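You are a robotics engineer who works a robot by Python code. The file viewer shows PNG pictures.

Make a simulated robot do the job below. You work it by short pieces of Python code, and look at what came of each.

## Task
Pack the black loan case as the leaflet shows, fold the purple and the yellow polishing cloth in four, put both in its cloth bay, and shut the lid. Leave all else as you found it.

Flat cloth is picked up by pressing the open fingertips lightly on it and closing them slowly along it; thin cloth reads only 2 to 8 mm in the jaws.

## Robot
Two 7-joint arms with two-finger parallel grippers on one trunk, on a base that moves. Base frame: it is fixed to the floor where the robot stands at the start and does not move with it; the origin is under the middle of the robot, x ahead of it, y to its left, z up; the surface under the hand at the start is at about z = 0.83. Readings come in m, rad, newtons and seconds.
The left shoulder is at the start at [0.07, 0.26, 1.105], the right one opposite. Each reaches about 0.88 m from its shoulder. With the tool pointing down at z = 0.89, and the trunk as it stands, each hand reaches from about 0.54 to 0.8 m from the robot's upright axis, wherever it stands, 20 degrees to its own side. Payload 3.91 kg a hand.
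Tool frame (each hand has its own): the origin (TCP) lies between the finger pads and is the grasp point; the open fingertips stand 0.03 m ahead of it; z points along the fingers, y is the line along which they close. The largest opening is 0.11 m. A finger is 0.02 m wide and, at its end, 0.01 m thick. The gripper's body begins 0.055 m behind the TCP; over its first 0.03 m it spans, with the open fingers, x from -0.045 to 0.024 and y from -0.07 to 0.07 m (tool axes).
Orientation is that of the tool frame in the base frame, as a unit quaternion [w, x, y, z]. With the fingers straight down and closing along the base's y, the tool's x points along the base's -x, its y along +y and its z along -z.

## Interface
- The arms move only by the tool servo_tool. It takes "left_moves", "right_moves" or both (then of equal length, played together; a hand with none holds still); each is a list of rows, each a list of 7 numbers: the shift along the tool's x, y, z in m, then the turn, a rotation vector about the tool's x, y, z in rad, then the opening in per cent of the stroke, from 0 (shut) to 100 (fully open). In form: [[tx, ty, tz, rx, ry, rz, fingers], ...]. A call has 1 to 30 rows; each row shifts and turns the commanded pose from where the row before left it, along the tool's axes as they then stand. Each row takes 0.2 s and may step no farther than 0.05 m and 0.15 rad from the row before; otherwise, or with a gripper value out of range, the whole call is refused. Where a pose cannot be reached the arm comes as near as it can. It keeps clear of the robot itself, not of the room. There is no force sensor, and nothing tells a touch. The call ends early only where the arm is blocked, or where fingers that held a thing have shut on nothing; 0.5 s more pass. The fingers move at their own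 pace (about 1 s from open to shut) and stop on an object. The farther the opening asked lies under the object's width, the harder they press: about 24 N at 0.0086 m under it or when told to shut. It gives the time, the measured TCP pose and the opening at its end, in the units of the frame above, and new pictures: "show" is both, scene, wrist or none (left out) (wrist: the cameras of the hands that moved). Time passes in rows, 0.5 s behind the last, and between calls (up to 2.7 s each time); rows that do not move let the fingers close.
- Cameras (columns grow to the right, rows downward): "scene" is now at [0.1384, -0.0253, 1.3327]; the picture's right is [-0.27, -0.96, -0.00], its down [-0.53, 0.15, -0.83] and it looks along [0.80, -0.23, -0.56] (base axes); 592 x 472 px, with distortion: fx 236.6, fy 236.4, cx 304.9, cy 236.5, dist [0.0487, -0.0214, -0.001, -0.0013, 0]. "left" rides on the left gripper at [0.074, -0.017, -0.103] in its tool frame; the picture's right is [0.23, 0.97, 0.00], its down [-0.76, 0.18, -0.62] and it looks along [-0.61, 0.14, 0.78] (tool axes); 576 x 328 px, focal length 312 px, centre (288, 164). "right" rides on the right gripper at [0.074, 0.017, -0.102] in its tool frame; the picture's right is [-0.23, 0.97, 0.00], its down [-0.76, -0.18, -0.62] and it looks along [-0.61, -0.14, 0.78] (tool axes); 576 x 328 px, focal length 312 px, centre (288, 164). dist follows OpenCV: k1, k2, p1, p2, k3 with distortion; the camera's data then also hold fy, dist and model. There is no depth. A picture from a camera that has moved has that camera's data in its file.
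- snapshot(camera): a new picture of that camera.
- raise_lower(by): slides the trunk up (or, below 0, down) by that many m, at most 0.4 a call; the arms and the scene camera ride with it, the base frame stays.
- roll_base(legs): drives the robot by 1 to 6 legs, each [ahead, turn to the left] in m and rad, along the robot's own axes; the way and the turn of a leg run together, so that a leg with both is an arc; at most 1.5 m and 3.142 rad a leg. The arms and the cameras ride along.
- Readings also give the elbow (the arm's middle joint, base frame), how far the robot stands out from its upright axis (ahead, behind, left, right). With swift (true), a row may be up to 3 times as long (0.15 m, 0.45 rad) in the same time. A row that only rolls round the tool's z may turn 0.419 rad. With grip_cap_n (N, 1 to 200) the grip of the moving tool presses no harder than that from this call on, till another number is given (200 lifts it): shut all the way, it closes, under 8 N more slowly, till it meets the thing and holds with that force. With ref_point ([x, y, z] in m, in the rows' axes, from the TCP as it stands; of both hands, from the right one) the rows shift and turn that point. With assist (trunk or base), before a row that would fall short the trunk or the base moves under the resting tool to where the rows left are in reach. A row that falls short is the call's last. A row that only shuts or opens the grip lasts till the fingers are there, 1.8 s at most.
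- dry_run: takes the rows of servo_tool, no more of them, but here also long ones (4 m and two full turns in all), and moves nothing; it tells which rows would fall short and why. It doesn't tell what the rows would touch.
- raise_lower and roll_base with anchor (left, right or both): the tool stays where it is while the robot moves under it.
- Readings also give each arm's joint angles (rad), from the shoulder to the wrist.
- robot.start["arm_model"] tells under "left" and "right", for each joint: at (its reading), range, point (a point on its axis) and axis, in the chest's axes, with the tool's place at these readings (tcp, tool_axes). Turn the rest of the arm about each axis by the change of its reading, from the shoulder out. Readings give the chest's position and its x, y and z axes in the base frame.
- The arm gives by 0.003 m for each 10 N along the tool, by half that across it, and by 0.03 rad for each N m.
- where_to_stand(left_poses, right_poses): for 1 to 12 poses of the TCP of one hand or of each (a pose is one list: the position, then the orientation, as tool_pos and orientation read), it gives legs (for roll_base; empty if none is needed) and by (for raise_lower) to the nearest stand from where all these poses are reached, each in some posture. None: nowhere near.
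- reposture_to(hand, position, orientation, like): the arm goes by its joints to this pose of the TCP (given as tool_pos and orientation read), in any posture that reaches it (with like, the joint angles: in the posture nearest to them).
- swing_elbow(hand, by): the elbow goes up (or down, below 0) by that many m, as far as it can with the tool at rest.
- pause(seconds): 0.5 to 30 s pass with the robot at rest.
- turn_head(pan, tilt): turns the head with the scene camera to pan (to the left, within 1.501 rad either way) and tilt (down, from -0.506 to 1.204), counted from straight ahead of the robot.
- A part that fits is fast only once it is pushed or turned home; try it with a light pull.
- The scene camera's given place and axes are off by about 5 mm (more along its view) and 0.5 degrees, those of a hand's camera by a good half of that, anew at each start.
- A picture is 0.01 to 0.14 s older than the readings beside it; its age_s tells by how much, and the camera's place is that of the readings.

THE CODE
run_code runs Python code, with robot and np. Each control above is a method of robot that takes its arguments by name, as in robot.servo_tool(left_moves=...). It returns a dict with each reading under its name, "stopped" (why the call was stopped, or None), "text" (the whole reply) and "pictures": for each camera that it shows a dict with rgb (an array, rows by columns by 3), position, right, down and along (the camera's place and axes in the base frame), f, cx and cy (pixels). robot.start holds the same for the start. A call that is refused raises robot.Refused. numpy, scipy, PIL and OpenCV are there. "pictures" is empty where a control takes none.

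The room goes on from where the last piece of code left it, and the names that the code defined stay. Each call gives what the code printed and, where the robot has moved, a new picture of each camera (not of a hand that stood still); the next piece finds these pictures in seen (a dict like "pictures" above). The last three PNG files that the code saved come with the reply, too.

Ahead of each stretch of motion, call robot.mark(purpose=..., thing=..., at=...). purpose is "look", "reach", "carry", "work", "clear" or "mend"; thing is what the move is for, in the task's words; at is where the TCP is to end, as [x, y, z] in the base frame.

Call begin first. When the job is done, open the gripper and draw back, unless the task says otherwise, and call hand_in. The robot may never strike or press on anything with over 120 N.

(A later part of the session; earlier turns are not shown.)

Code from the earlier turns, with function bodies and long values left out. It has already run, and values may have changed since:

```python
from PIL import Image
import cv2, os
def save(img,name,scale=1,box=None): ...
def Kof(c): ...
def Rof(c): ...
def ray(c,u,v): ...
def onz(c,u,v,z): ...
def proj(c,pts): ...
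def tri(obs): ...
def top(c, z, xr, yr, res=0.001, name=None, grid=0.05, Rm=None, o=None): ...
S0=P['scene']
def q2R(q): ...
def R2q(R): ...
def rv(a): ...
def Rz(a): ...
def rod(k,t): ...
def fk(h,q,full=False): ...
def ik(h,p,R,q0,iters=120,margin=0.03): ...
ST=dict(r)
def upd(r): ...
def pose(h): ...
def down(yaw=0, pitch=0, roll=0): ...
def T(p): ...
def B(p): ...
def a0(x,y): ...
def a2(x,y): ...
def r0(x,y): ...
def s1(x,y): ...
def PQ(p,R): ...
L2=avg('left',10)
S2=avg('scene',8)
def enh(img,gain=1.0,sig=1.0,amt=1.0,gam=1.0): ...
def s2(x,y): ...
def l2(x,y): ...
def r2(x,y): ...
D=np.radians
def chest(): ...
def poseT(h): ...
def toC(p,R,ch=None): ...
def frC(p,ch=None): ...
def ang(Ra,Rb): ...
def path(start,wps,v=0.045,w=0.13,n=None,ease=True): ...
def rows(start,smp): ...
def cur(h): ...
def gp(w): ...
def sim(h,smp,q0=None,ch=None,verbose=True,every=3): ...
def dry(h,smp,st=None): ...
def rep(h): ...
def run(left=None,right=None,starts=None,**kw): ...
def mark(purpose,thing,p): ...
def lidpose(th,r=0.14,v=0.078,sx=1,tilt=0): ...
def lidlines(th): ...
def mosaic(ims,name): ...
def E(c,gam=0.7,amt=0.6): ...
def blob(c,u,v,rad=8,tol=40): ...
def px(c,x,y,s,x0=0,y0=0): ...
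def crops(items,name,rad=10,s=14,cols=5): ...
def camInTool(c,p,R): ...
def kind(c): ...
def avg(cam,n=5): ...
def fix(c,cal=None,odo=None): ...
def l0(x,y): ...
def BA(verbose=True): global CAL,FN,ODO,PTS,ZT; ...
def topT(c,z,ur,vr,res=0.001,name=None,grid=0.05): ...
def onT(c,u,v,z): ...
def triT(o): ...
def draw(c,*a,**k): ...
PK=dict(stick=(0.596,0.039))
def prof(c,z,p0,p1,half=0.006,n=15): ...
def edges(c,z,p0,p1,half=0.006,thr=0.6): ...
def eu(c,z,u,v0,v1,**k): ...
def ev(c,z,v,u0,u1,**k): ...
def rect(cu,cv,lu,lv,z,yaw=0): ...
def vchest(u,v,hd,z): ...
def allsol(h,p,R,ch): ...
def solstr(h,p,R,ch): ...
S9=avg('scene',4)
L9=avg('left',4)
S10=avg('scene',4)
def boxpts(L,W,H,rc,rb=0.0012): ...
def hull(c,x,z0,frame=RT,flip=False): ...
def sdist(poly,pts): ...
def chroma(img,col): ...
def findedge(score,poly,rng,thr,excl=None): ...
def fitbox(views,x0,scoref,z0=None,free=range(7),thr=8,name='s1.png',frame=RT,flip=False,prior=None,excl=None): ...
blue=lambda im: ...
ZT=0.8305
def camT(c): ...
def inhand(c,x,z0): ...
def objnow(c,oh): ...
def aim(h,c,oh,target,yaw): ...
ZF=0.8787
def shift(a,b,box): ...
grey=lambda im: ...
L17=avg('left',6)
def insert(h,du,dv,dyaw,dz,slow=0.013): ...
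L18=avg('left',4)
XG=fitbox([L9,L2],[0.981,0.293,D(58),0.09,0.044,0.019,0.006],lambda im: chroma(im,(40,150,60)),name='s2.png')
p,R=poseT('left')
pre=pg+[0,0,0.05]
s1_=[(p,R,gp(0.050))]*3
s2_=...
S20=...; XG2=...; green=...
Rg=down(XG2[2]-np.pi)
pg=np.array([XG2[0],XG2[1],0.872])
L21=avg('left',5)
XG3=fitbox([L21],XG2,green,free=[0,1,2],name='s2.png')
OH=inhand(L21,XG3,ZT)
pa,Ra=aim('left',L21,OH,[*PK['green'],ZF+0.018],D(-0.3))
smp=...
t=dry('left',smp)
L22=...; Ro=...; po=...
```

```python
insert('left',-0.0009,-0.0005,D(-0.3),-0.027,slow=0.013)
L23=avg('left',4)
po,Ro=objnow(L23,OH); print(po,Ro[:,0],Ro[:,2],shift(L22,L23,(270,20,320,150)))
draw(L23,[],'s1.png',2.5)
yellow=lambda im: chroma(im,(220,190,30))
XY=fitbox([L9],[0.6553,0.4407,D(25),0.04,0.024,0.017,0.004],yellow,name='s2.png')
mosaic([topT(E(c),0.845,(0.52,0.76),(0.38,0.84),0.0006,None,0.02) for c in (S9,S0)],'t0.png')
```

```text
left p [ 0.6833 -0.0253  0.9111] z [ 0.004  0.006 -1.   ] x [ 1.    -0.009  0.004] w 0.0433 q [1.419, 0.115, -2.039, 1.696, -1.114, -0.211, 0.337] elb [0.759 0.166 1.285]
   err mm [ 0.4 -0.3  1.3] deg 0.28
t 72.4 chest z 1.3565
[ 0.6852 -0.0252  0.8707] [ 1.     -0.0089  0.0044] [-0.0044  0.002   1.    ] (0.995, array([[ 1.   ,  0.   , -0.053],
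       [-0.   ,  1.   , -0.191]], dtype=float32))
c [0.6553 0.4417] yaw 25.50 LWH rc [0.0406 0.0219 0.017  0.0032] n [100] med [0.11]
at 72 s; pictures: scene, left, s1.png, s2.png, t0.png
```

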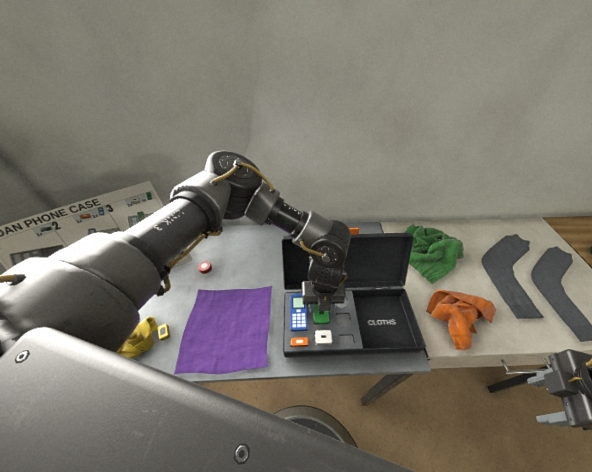

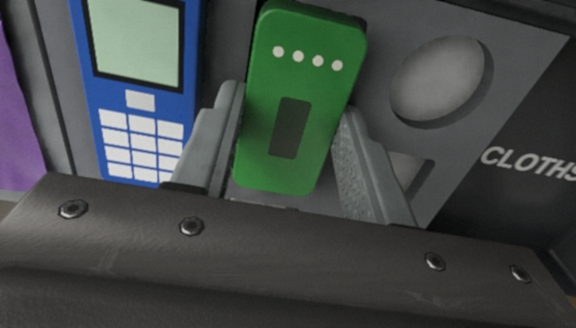

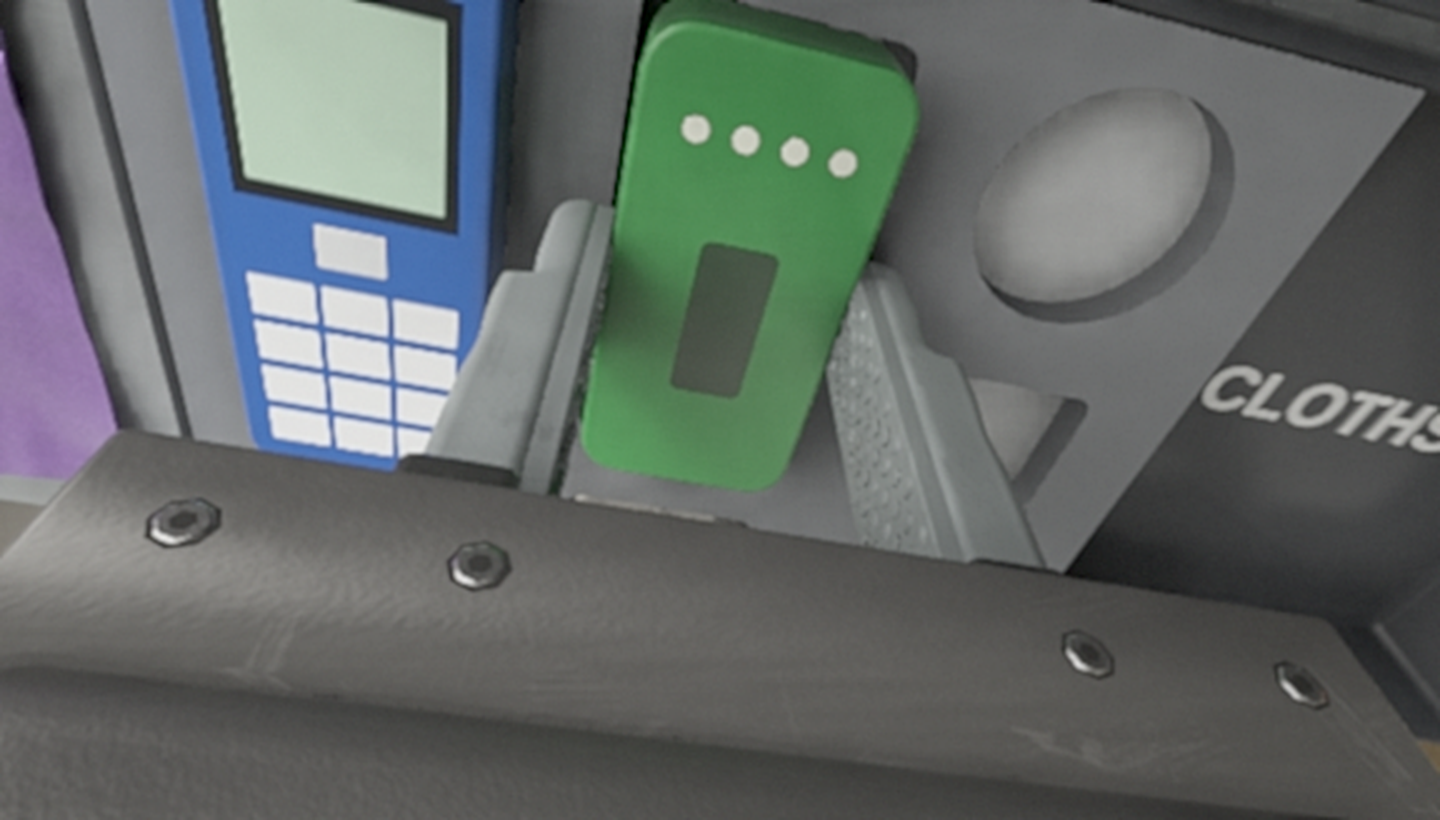

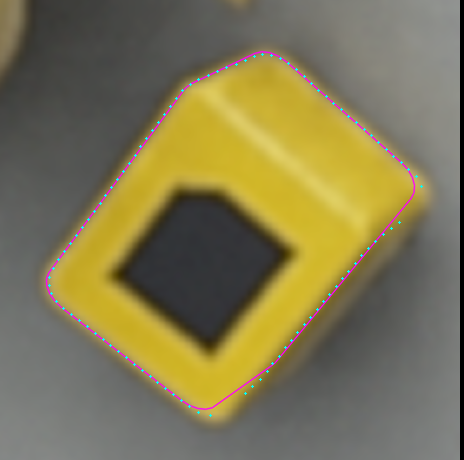

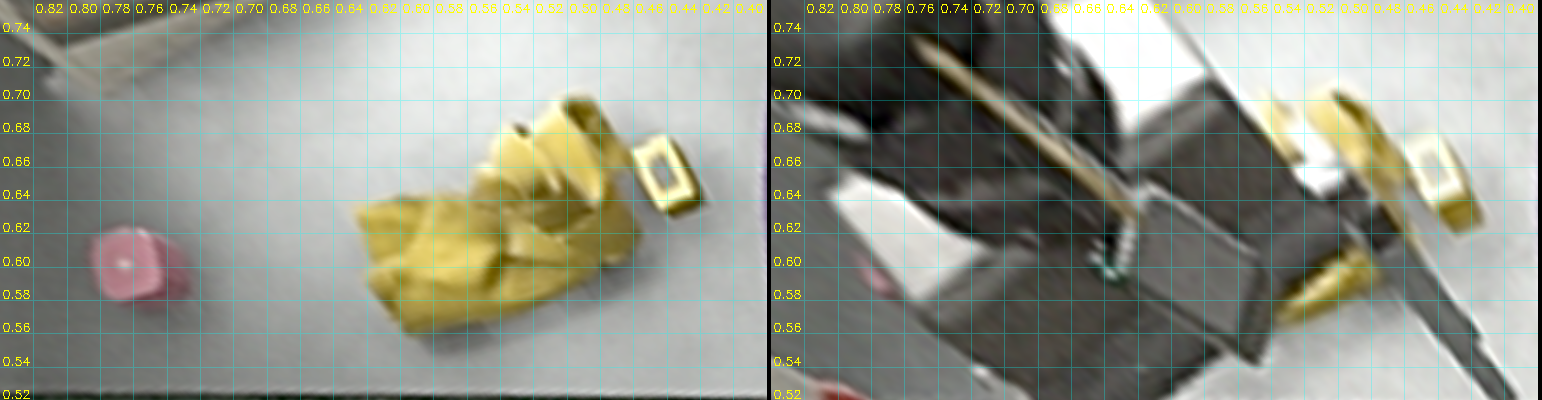

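```python
# case corners in the leaflet's FROM ABOVE panel (L2, flipped picture, 8x crop from (0,65))
im=np.ascontiguousarray(L2['rgb'][::-1,::-1])
src=np.float32([[275,985],[870,852],[955,1055],[390,1203]])/8+np.float32([-0.5,64.5])
dst=np.float32([[60,60],[1212,60],[1212,588],[60,588]])
Hh=cv2.getPerspectiveTransform(src,dst)
def rl(img,sig,n=25):
    img=img.astype(np.float32)+1; est=img.copy()
    for i in range(n): est*=cv2.GaussianBlur(img/cv2.GaussianBlur(est,(0,0),sig),(0,0),sig)
    return est
up=cv2.resize(im[150:230,10:130].astype(np.float32),None,fx=3,fy=3,interpolation=cv2.INTER_CUBIC).clip(0)
A=np.array([[1/3,0,10-1/3],[0,1/3,150-1/3],[0,0,1]])
w=cv2.warpPerspective(np.clip(rl(up,3*0.9,40)*2,0,255).astype(np.uint8),Hh@A,(800,680),flags=cv2.INTER_CUBIC)
Image.fromarray(w).save('s1.png')
b=S0['rgb']
mosaic([cv2.resize(np.clip(rl(c['rgb'][y:y+22,x:x+50],0.6,10)*2,0,255).astype(np.uint8),None,fx=14,fy=14,interpolation=cv2.INTER_CUBIC) for c,x,y in ((S9,136,214),(S20,60,248))],'s0.png')
```

```text
at 72 s; pictures: s1.png, s0.png
```

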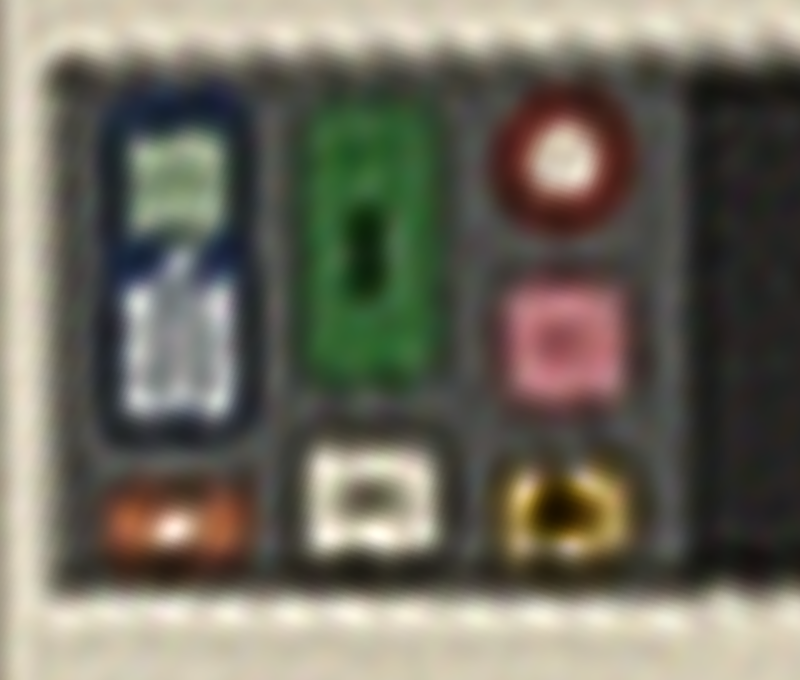

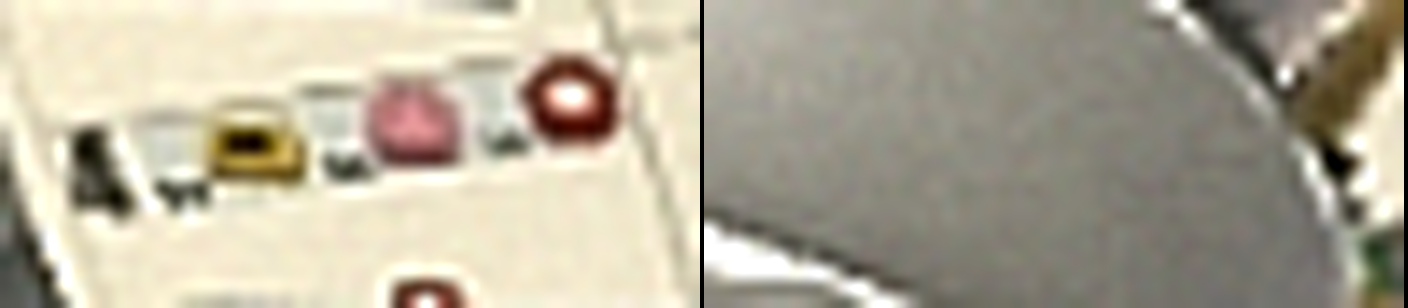

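```python
p,R=poseT('left')
Ry=down(XY[2]-np.pi/2); pg=np.array([XY[0],XY[1],0.869]); pre=pg+[0,0,0.055]
s1_=[(p,R,gp(0.050))]*3
s2_=path((p,R,gp(0.05)),[(p+[0,0,0.045],R,gp(0.05),0.03),(np.array([0.67,0.14,0.97]),down(D(-145)),gp(0.058)),(np.array([0.655,0.40,0.96]),Ry,gp(0.058)),(pre,Ry,gp(0.058))])
t=dry('left',s2_);print(t,len(s2_))
if 'every' in t:
    mark('clear','green power bank',p+[0,0,0.045])
    run(left=s1_); L24=avg('left',3); print(shift(L23,L24,(270,35,330,170)))
    mark('reach','yellow card box',pg)
    run(left=s2_)
    L25=avg('left',5);S25=avg('scene',4)
    XY[4]=0.024
    XY2=fitbox([L25,L9],XY,yellow,name='s2.png')
    draw(L25,[],'s1.png',2)
    draw(S25,[],'s0.png',8,(270,270,430,370),gam=0.6)
```

```text
every row is in reach 20
left p [ 0.6831 -0.0246  0.9104] z [ 0.004  0.006 -1.   ] x [ 1.    -0.009  0.004] w 0.0503 q [1.417, 0.117, -2.039, 1.698, -1.112, -0.213, 0.335] elb [0.759 0.167 1.285]
   err mm [-0.2  0.7 -0.7] deg 0.00
t 73.4 chest z 1.3564
(0.996, array([[ 1.   , -0.002,  1.966],
       [ 0.002,  1.   ,  0.523]], dtype=float32))
left p [0.6557 0.4422 0.9232] z [-0.    -0.002 -1.   ] x [-0.431  0.902 -0.002] w 0.0585 q [1.395, 1.503, -2.157, 2.129, -0.894, -0.384, 1.285] elb [0.576 0.615 1.331]
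   err mm [ 0.3  0.5 -0.8] deg 0.13
t 77.9 chest z 1.3571
c [0.6561 0.4409] yaw 25.88 LWH rc [0.0394 0.0235 0.0183 0.0032] n [143, 87] med [0.11, 0.15]
at 78 s; pictures: scene, left, s2.png, s1.png, s0.png
```

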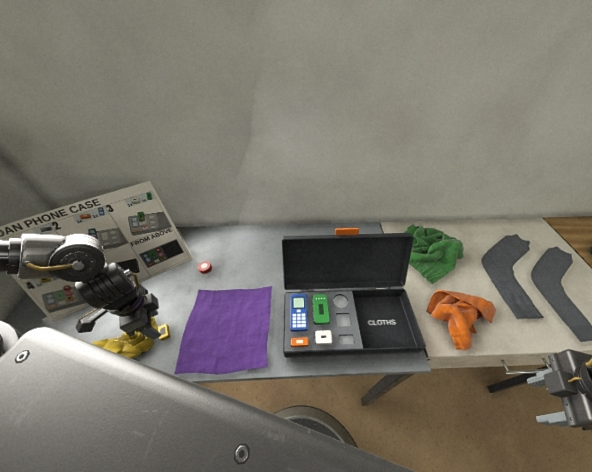

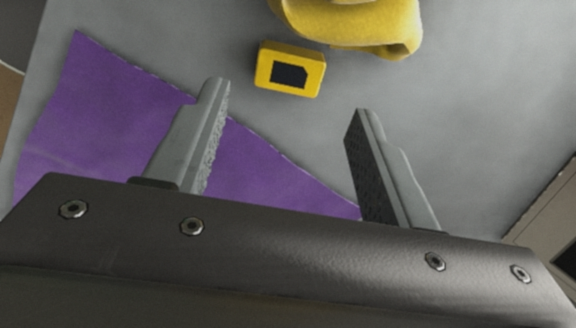

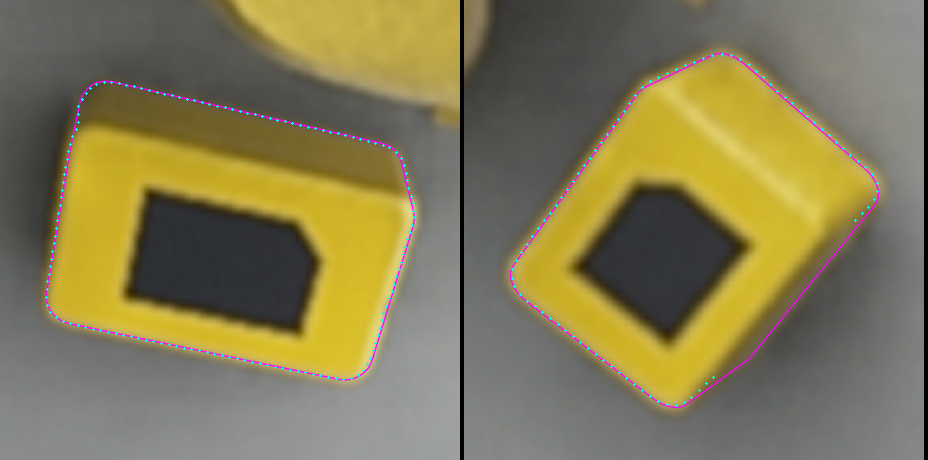

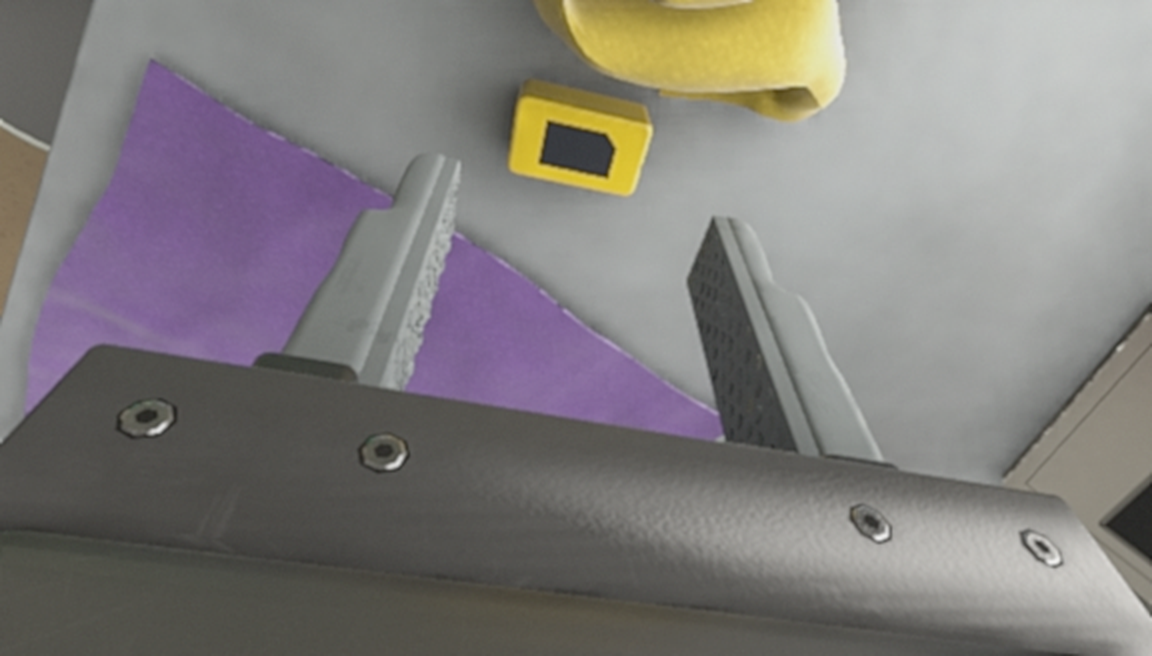

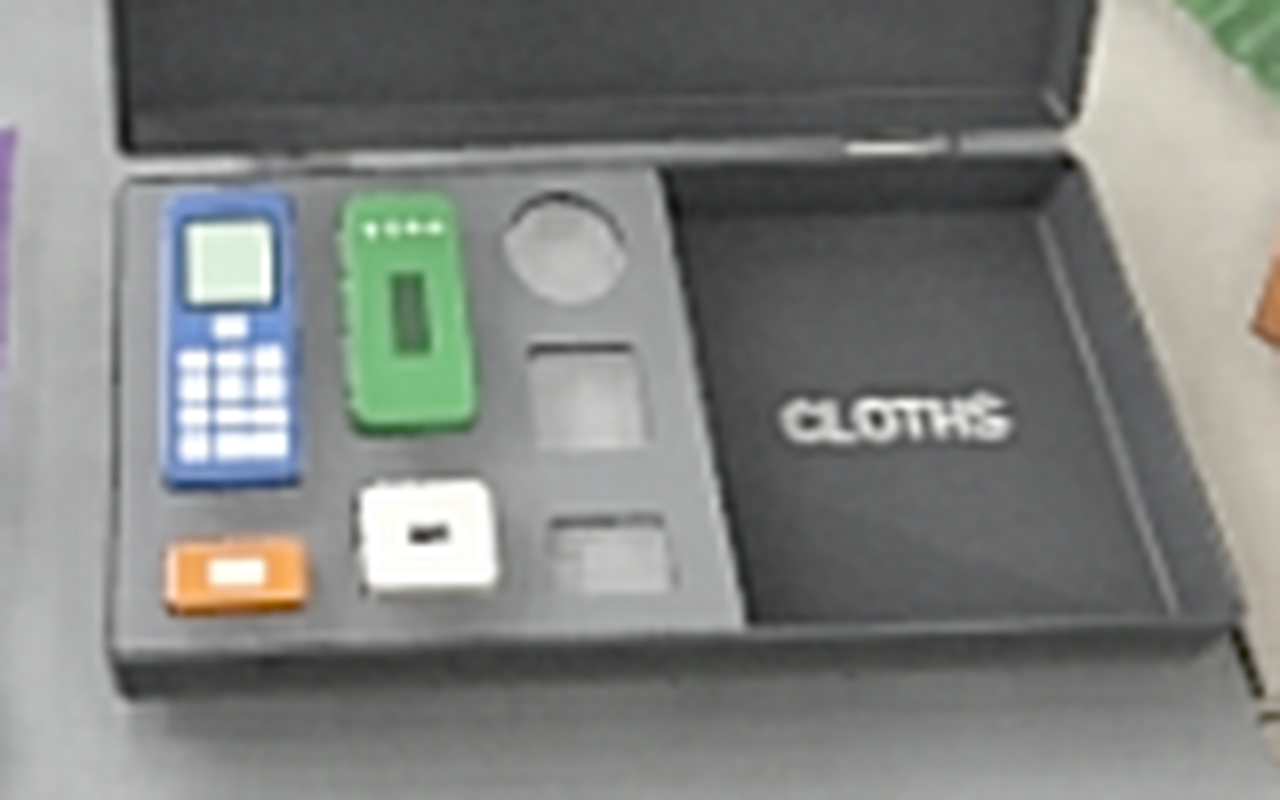

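```python
Ry=down(XY2[2]-np.pi/2); pg=np.array([XY2[0],XY2[1],0.8705])
smp=path(cur('left'),[(pg,Ry,gp(0.053),0.025)]); smp+=[(pg,Ry,gp(0.053)),(pg,Ry,0)]
run(left=smp,grip_cap_n=14)
L26=avg('left',5)
XY3=fitbox([L26],XY2,yellow,free=[0,1,2],name='s2.png')
OH=inhand(L26,XY3,ZT)
PK['yellow']=(0.5945,-0.0900)
pa,Ra=aim('left',L26,OH,[*PK['yellow'],ZF+0.022],D(-90.3)); print(pa,Ra[:,0],Ra[:,2])
smp=path(cur('left'),[(pg+[0,-0.005,0.045],Ry,0,0.03),(np.array([0.65,0.36,0.965]),down(D(-78)),0),(np.array([pa[0],pa[1]+0.02,0.965]),Ra,0),(pa,Ra,0,0.022)])
t=dry('left',smp);print(t,len(smp))
if 'every' in t and abs(ST['left_grip_width']-0.0395)<0.002:
    mark('carry','yellow card box',pa-[0,0,0.03])
    run(left=smp)
    L27=avg('left',6)
    po,Ro=objnow(L27,OH); print(po,Ro[:,0],Ro[:,2])
    draw(L27,[rect(*PK['yellow'],0.026,0.042,ZF),rect(po[0],po[1],XY2[3],XY2[4],po[2]+XY2[5],np.arctan2(Ro[1,0],Ro[0,0]))],'s1.png',2.5)
    topT(E(L27,0.6),ZF,(0.55,0.69),(-0.15,0.02),0.0002,'t0.png',0.01)
    c=L27;z=ZF
    print('yellow',ev(c,z,-0.069,0.598,0.604,half=0.004,thr=0.3),ev(c,z,-0.111,0.598,0.604,half=0.004,thr=0.3),eu(c,z,0.6075,-0.10,-0.075,half=0.004,thr=0.3))
    print('pink',ev(c,z,-0.069,0.636,0.645,half=0.004,thr=0.3),ev(c,z,-0.111,0.636,0.645,half=0.004,thr=0.3),eu(c,z,0.631,-0.10,-0.085,half=0.004,thr=0.3))
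```

```text
left p [0.6562 0.4405 0.8704] z [-0.002 -0.002 -1.   ] x [-0.434  0.901 -0.   ] w 0.0392 q [1.244, 1.389, -2.204, 2.004, -0.681, -0.403, 1.237] elb [0.606 0.596 1.31 ]
   err mm [ 0.1 -0.5 -0.1] deg 0.23
t 80.1 chest z 1.3571
c [0.6562 0.4412] yaw 25.92 LWH rc [0.0394 0.0235 0.0183 0.0032] n [172] med [0.12]
[ 0.5938 -0.0897  0.9406] [ 1.     -0.0088 -0.0003] [-0.0003  0.0028 -1.    ]
every row is in reach 20
left p [ 0.5947 -0.0909  0.9393] z [ 0.001  0.004 -1.   ] x [ 1.    -0.009  0.001] w 0.0392 q [1.464, -0.138, -2.026, 1.742, -1.155, -0.173, 0.635] elb [0.721 0.077 1.304]
   err mm [ 0.8 -1.2 -1.3] deg 0.11
t 84.5 chest z 1.3572
[ 0.5971 -0.0911  0.8994] [-0.0049 -1.     -0.0022] [ 0.0012 -0.0022  1.    ]
yellow [(-0.0709, -2.3), (-0.068, 3.0)] [(-0.1144, 0.6), (-0.11, -0.6), (-0.1084, 0.9)] [(0.6086, 1.0), (0.6042, -0.6)]
pink [] [(-0.1139, -0.4), (-0.1103, -2.2), (-0.1084, 1.4)] [(0.6337, 4.7), (0.6319, -3.6)]
at 85 s; pictures: scene, left, s2.png, s1.png, t0.png
```

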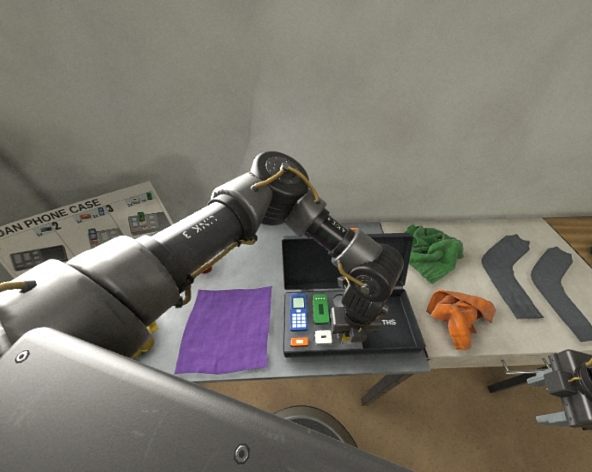

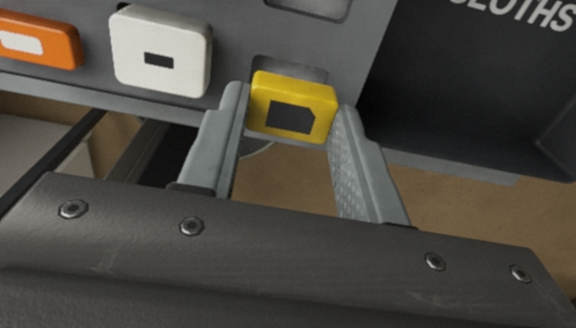

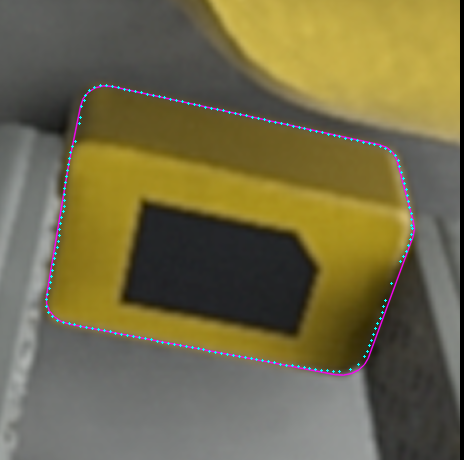

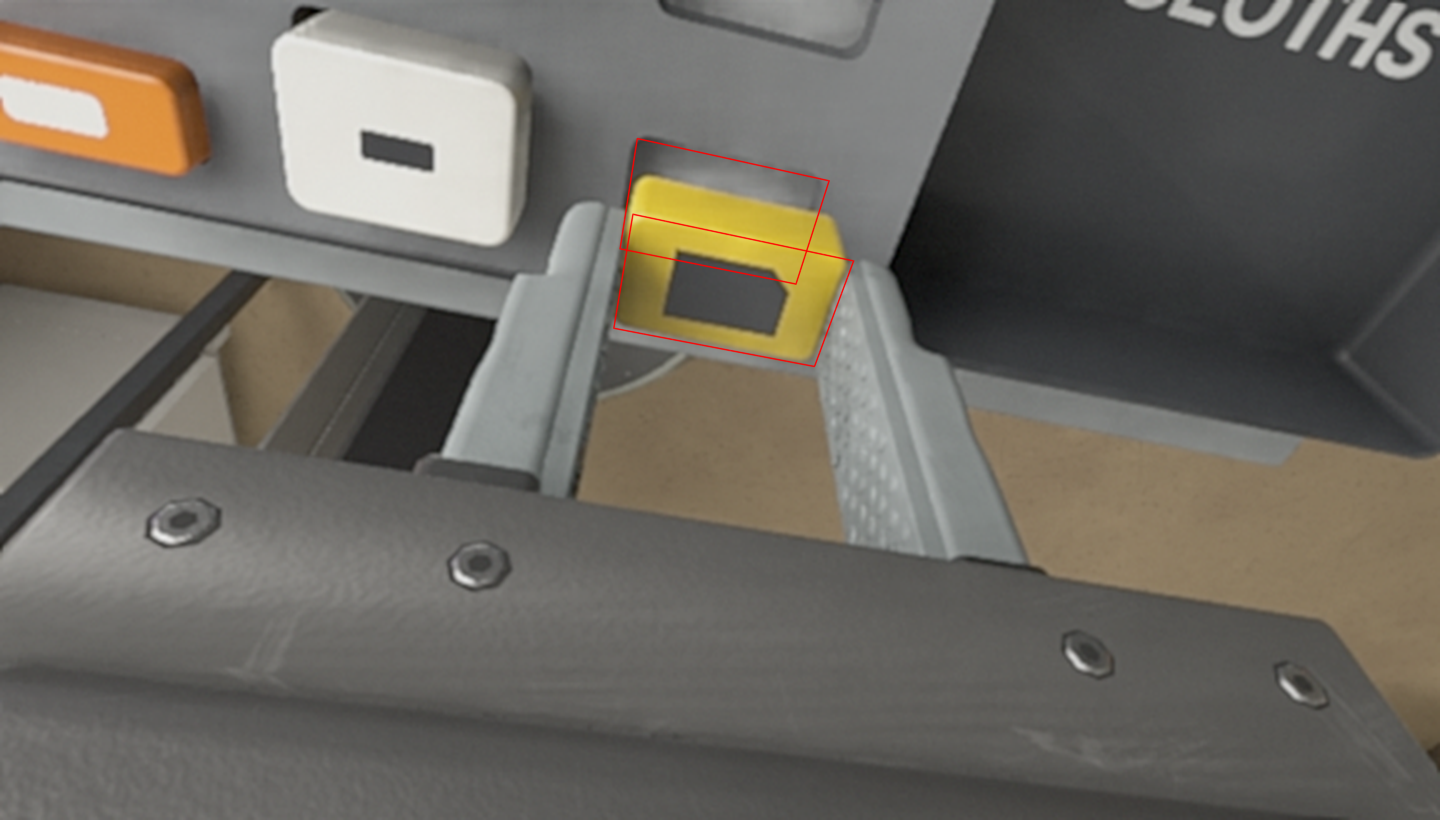

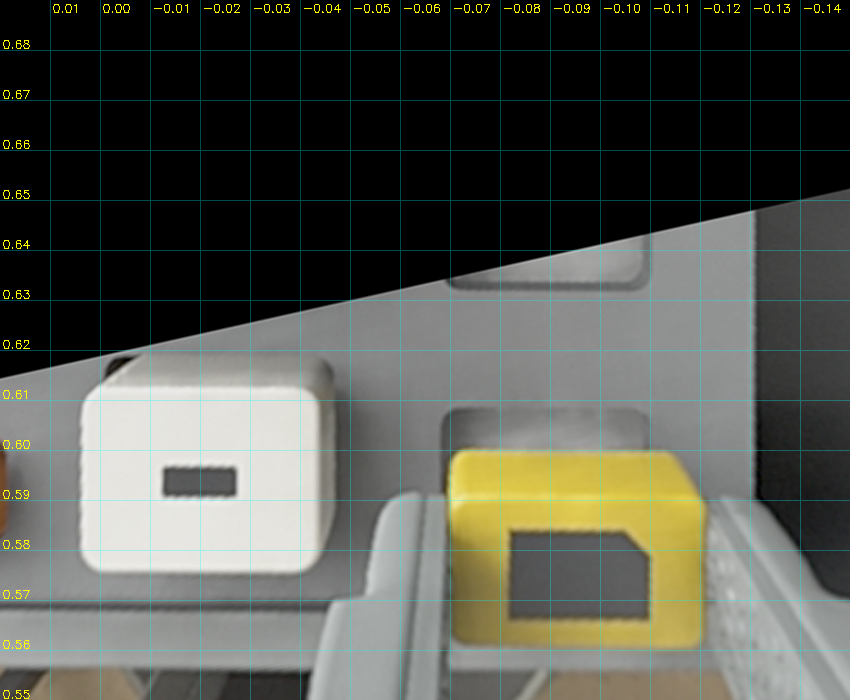

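```python
insert('left',-0.0014,0.002,0,-0.0275,slow=0.012)
L28=avg('left',4)
po,Ro=objnow(L28,OH); print(po,Ro[:,0],Ro[:,2],shift(L27,L28,(260,92,322,140)))
draw(L28,[],'s1.png',4,(150,0,450,200))
pink=lambda im: chroma(im,(200,110,135))
S3c=[S9,S2]
XK=fitbox([S9,S10],[0.60,0.752,D(10),0.04,0.038,0.024,0.009],pink,name='s2.png',thr=4)
```

```text
left p [ 0.5934 -0.0885  0.9122] z [ 0.001  0.004 -1.   ] x [ 1.    -0.009  0.001] w 0.0392 q [1.408, -0.141, -2.063, 1.693, -1.126, -0.211, 0.593] elb [0.718 0.078 1.283]
   err mm [0.1 0.4 0.4] deg 0.00
t 85.8 chest z 1.3572
[ 0.5955 -0.0888  0.8723] [-0.0046 -1.     -0.0012] [ 0.0009 -0.0012  1.    ] (0.974, array([[ 1.   , -0.01 ,  0.077],
       [ 0.01 ,  1.   , -0.145]], dtype=float32))
c [0.6002 0.7583] yaw 10.88 LWH rc [0.0365 0.0362 0.0233 0.0093] n [31, 0] med [0.08]
at 86 s; pictures: scene, left, s1.png, s2.png
```

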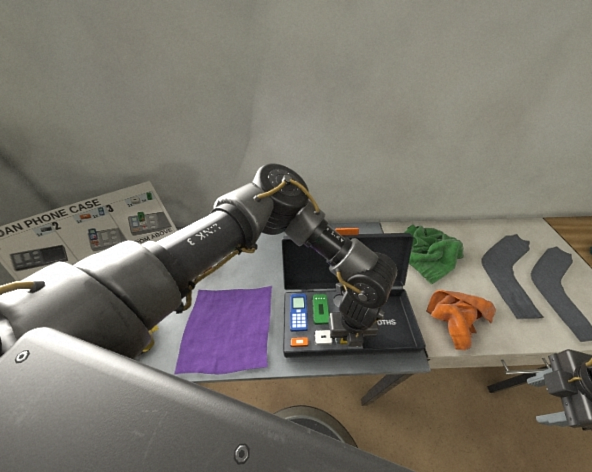

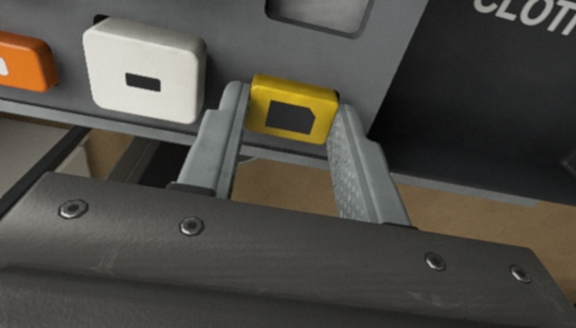

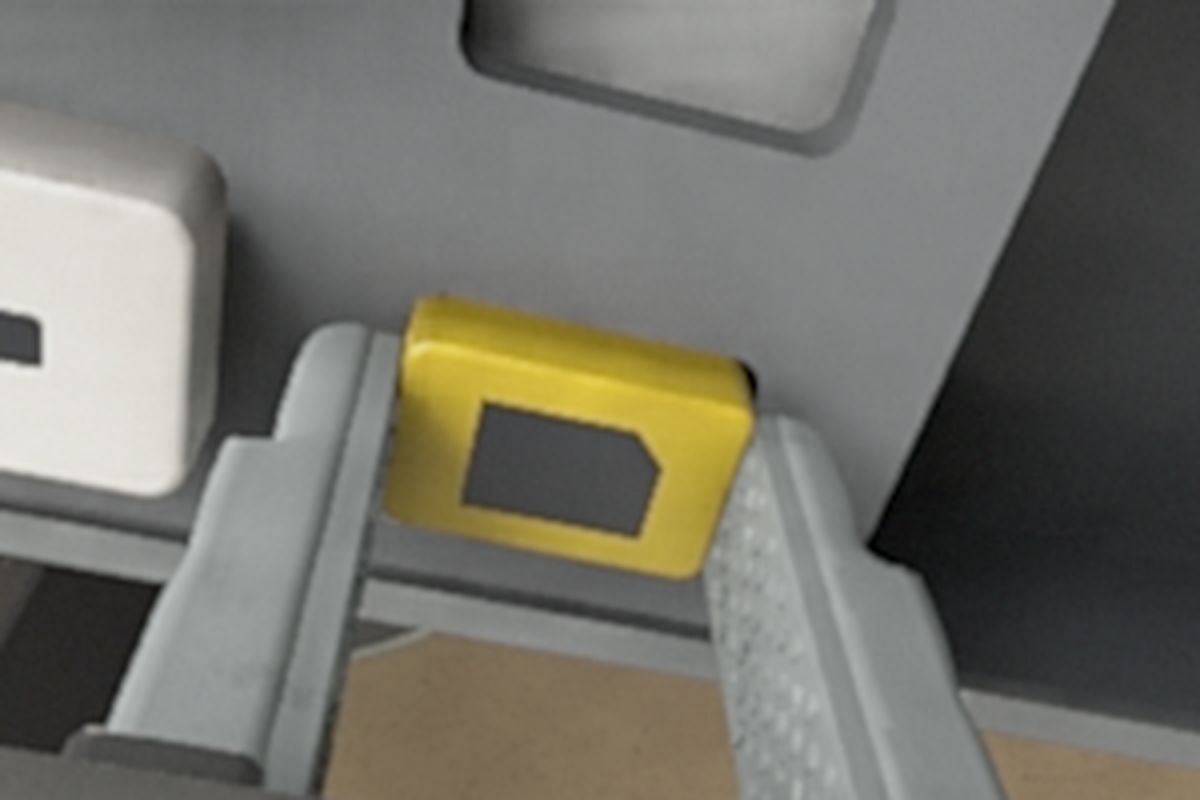

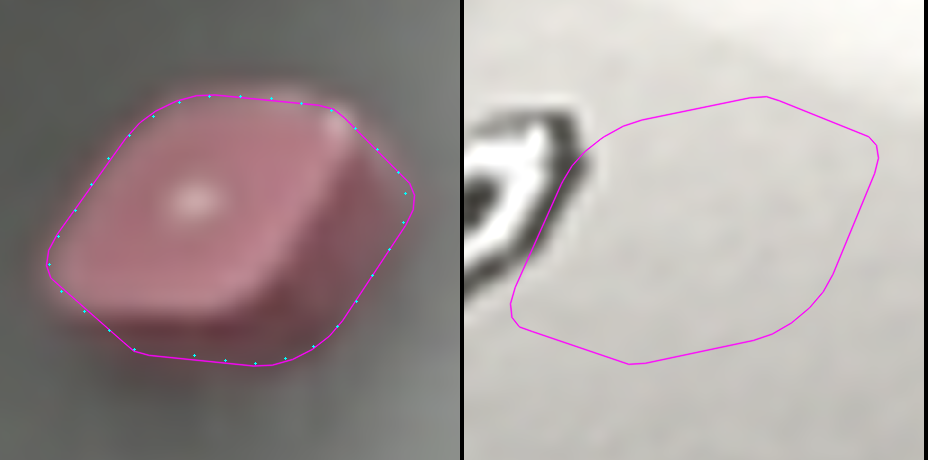

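```python
p,R=poseT('left')
Rk=down(D(-80)); pg=np.array([0.600,0.757,0.874]); pre=pg+[0,0,0.06]
s1_=[(p,R,gp(0.046))]*3
s2_=path((p,R,gp(0.046)),[(p+[0,0,0.045],R,gp(0.046),0.03),(np.array([0.63,0.10,0.98]),down(D(-155)),gp(0.06)),(np.array([0.64,0.5,0.98]),down(D(-105)),gp(0.06)),(np.array([0.605,0.73,0.965]),Rk,gp(0.06)),(pre,Rk,gp(0.06))])
t=dry('left',s2_);print(t,len(s2_)); sim('left',s2_,every=3)
print('bottles',[onT(S0,x/2.5,y/2.5,0.83).round(3) for x,y in((390,662),(338,697),(257,750))], triT([px(S0,367,608,2.5),px(S9,243,778,2.5)]))
print('wall',[onT(S0,x/2.5,y/2.5,0.83).round(3) for x,y in((322,606),(0,775),(420,550))])
```

```text
every row is in reach 22
0 [ 0.593 -0.088  0.929] [ 1.44 -0.14 -2.04  1.73 -1.15 -0.2   0.62] e0.000 elb [0.72 0.08 1.29]
3 [ 0.611 -0.     0.968] [ 1.51  0.09 -2.01  2.07 -1.2  -0.26  0.92] e0.000 elb [0.76 0.16 1.32]
6 [0.631 0.131 0.98 ] [ 1.54  0.45 -2.08  2.35 -1.2  -0.38  1.12] e0.000 elb [0.78 0.29 1.33]
9 [0.634 0.265 0.98 ] [ 1.55  0.91 -2.18  2.48 -1.17 -0.49  1.04] e0.000 elb [0.74 0.46 1.33]
12 [0.637 0.398 0.98 ] [ 1.62  1.47 -2.2   2.38 -1.14 -0.4   0.68] e0.000 elb [0.59 0.61 1.34]
15 [0.635 0.531 0.978] [ 1.68  1.85 -2.12  2.1  -1.2  -0.24  0.35] e0.000 elb [0.46 0.65 1.33]
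18 [0.615 0.663 0.969] [ 1.67  2.   -2.07  1.7  -1.17 -0.09  0.09] e0.000 elb [0.4  0.66 1.33]
21 [0.6   0.757 0.934] [ 1.74  1.94 -2.28  1.27 -1.02  0.1  -0.1 ] e0.000 elb [0.42 0.65 1.32]
bottles [array([0.476, 0.736, 0.83 ]), array([0.407, 0.736, 0.83 ]), array([0.319, 0.739, 0.83 ])] (array([0.4773, 0.7263, 0.916 ]), [array([2.3, 0.5]), array([-2.8,  0.2])])
wall [array([0.527, 0.931, 0.83 ]), array([0.193, 0.943, 0.83 ]), array([0.702, 0.941, 0.83 ])]
at 86 s; pictures: scene
```

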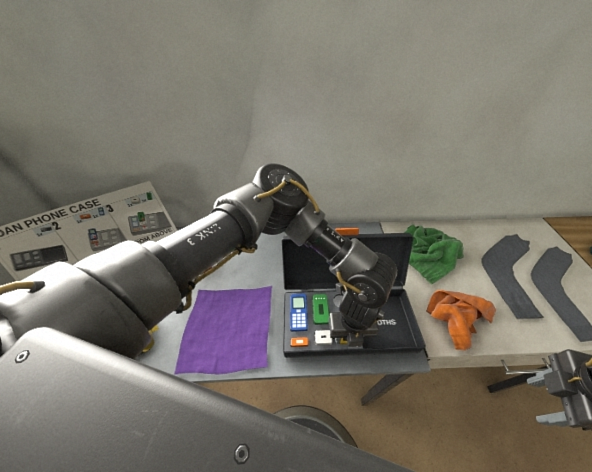

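```python
s2_=path((p,R,gp(0.046)),[(p+[0,0,0.045],R,gp(0.046),0.03),(np.array([0.665,0.12,0.975]),down(D(-155)),gp(0.06)),(np.array([0.685,0.3,0.975]),down(D(-132)),gp(0.06)),(np.array([0.66,0.52,0.975]),down(D(-105)),gp(0.06)),(np.array([0.605,0.73,0.96]),Rk,gp(0.06)),(pre,Rk,gp(0.06))])
t=dry('left',s2_);print(t,len(s2_))
if 'every' in t:
    mark('clear','yellow card box',p+[0,0,0.045])
    run(left=s1_); L29=avg('left',3); print(shift(L28,L29,(260,92,322,140)))
    mark('reach','pink box',pg)
    run(left=s2_)
    L30=avg('left',6);S30=avg('scene',4)
    XK[3:5]=0.039
    XK2=fitbox([L30],XK,pink,name='s2.png',thr=4)
    draw(L30,[],'s1.png',2)
    draw(S30,[],'s0.png',8,(270,270,430,370),gam=0.6)
```

```text
every row is in reach 23
left p [ 0.5934 -0.0886  0.912 ] z [ 0.001  0.004 -1.   ] x [ 1.    -0.007  0.001] w 0.0462 q [1.408, -0.141, -2.063, 1.693, -1.126, -0.211, 0.593] elb [0.718 0.078 1.283]
   err mm [-0.  -0.1 -0.2] deg 0.11
t 86.8 chest z 1.3572
(0.989, array([[ 1.   , -0.002, -0.302],
       [ 0.002,  1.   ,  0.148]], dtype=float32))
left p [0.5996 0.7578 0.9348] z [ 0.  0. -1.] x [-0.173  0.985  0.   ] w 0.0603 q [1.616, 1.913, -2.257, 1.292, -0.944, 0.15, -0.045] elb [0.43  0.656 1.331]
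   err mm [-0.4  0.8  0.8] deg 0.03
t 92.0 chest z 1.3557
c [0.5998 0.7584] yaw 14.94 LWH rc [0.0404 0.0386 0.0197 0.0121] n [156] med [0.11]
at 92 s; pictures: scene, left, s2.png, s1.png, s0.png
```

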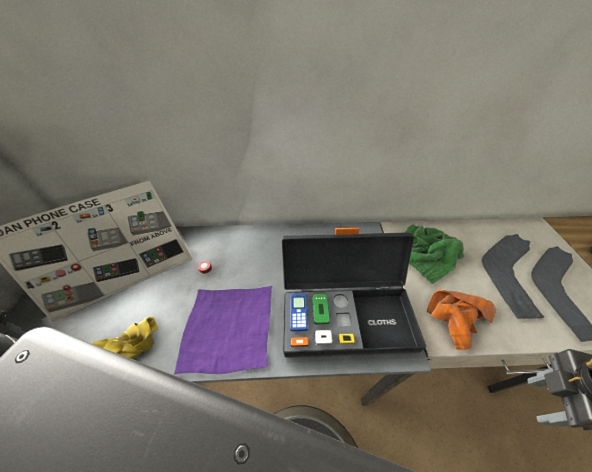

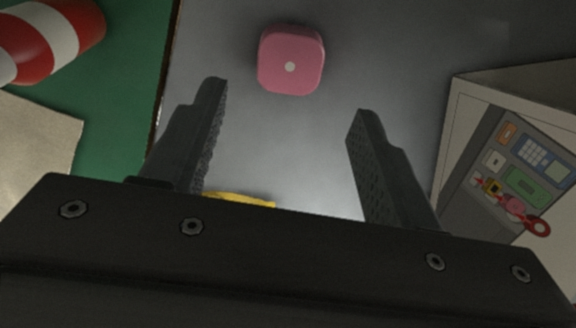

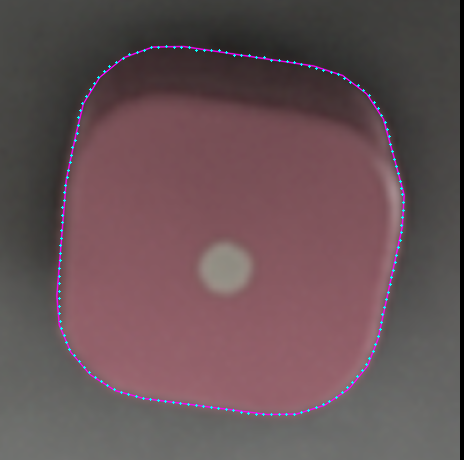

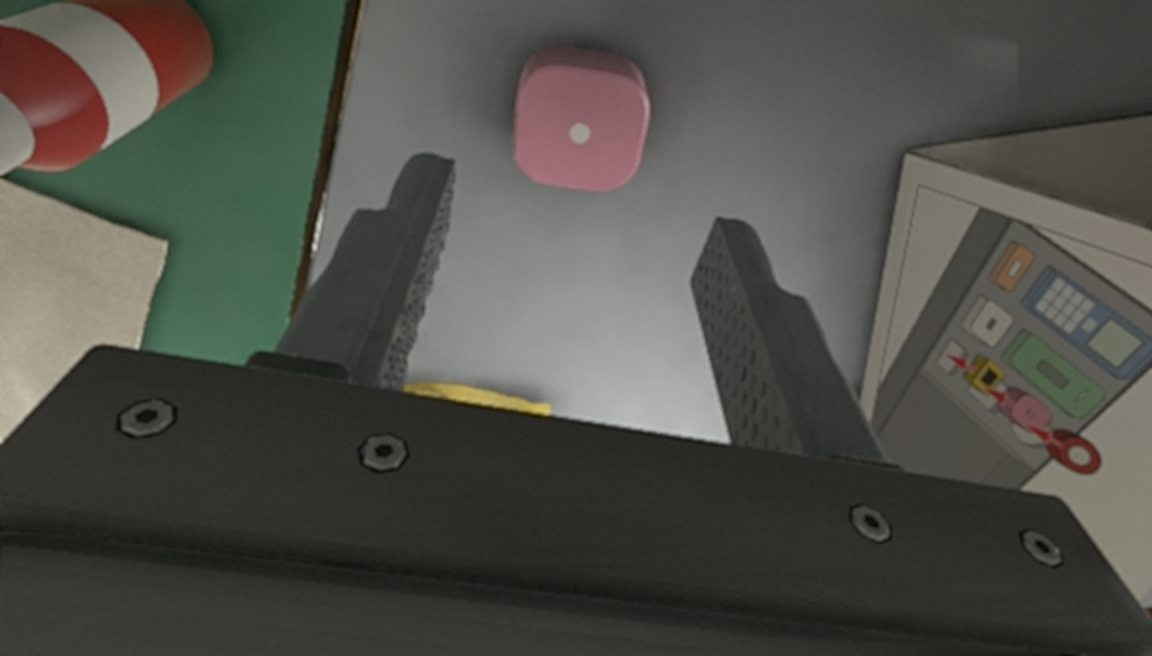

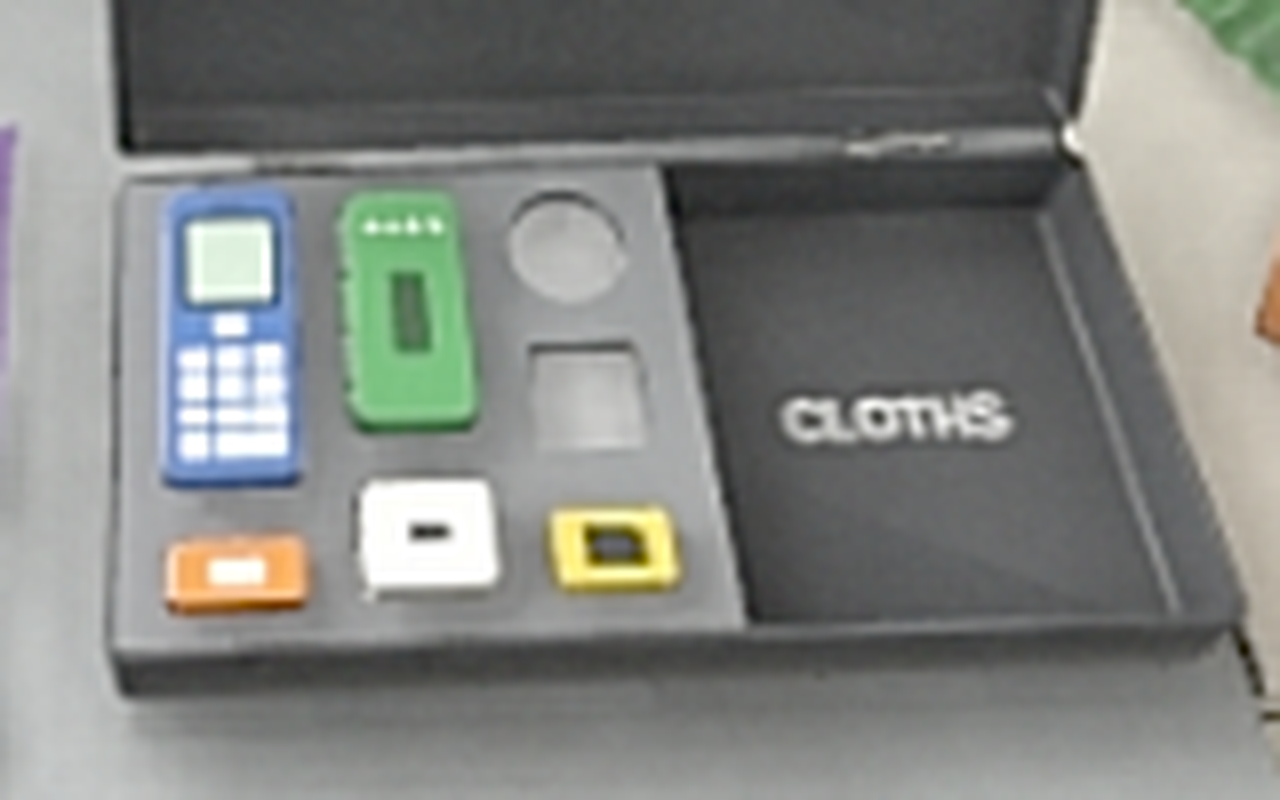

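```python
Rk=down(XK2[2]-np.pi/2); pg=np.array([XK2[0],XK2[1],0.8712])
smp=path(cur('left'),[(pg,Rk,gp(0.054),0.025)]); smp+=[(pg,Rk,gp(0.054)),(pg,Rk,0)]
run(left=smp,grip_cap_n=14)
L31=avg('left',6)
XK3=fitbox([L31,L30],XK2,pink,name='s2.png',thr=4)
draw(L30,[],'s1.png',7,(440,90,576,260),gam=0.55,flip=True)
```

```text
left p [0.6    0.7581 0.8712] z [-0.003 -0.001 -1.   ] x [-0.261  0.965 -0.001] w 0.0392 q [1.225, 1.635, -2.559, 1.232, -0.257, 0.353, 0.466] elb [0.517 0.64  1.334]
   err mm [ 0.2 -0.3 -0. ] deg 0.24
t 94.5 chest z 1.3561
c [0.6    0.7588] yaw 14.47 LWH rc [0.0397 0.0384 0.0206 0.0116] n [202, 154] med [0.23, 0.36]
at 95 s; pictures: scene, left, s2.png, s1.png
```

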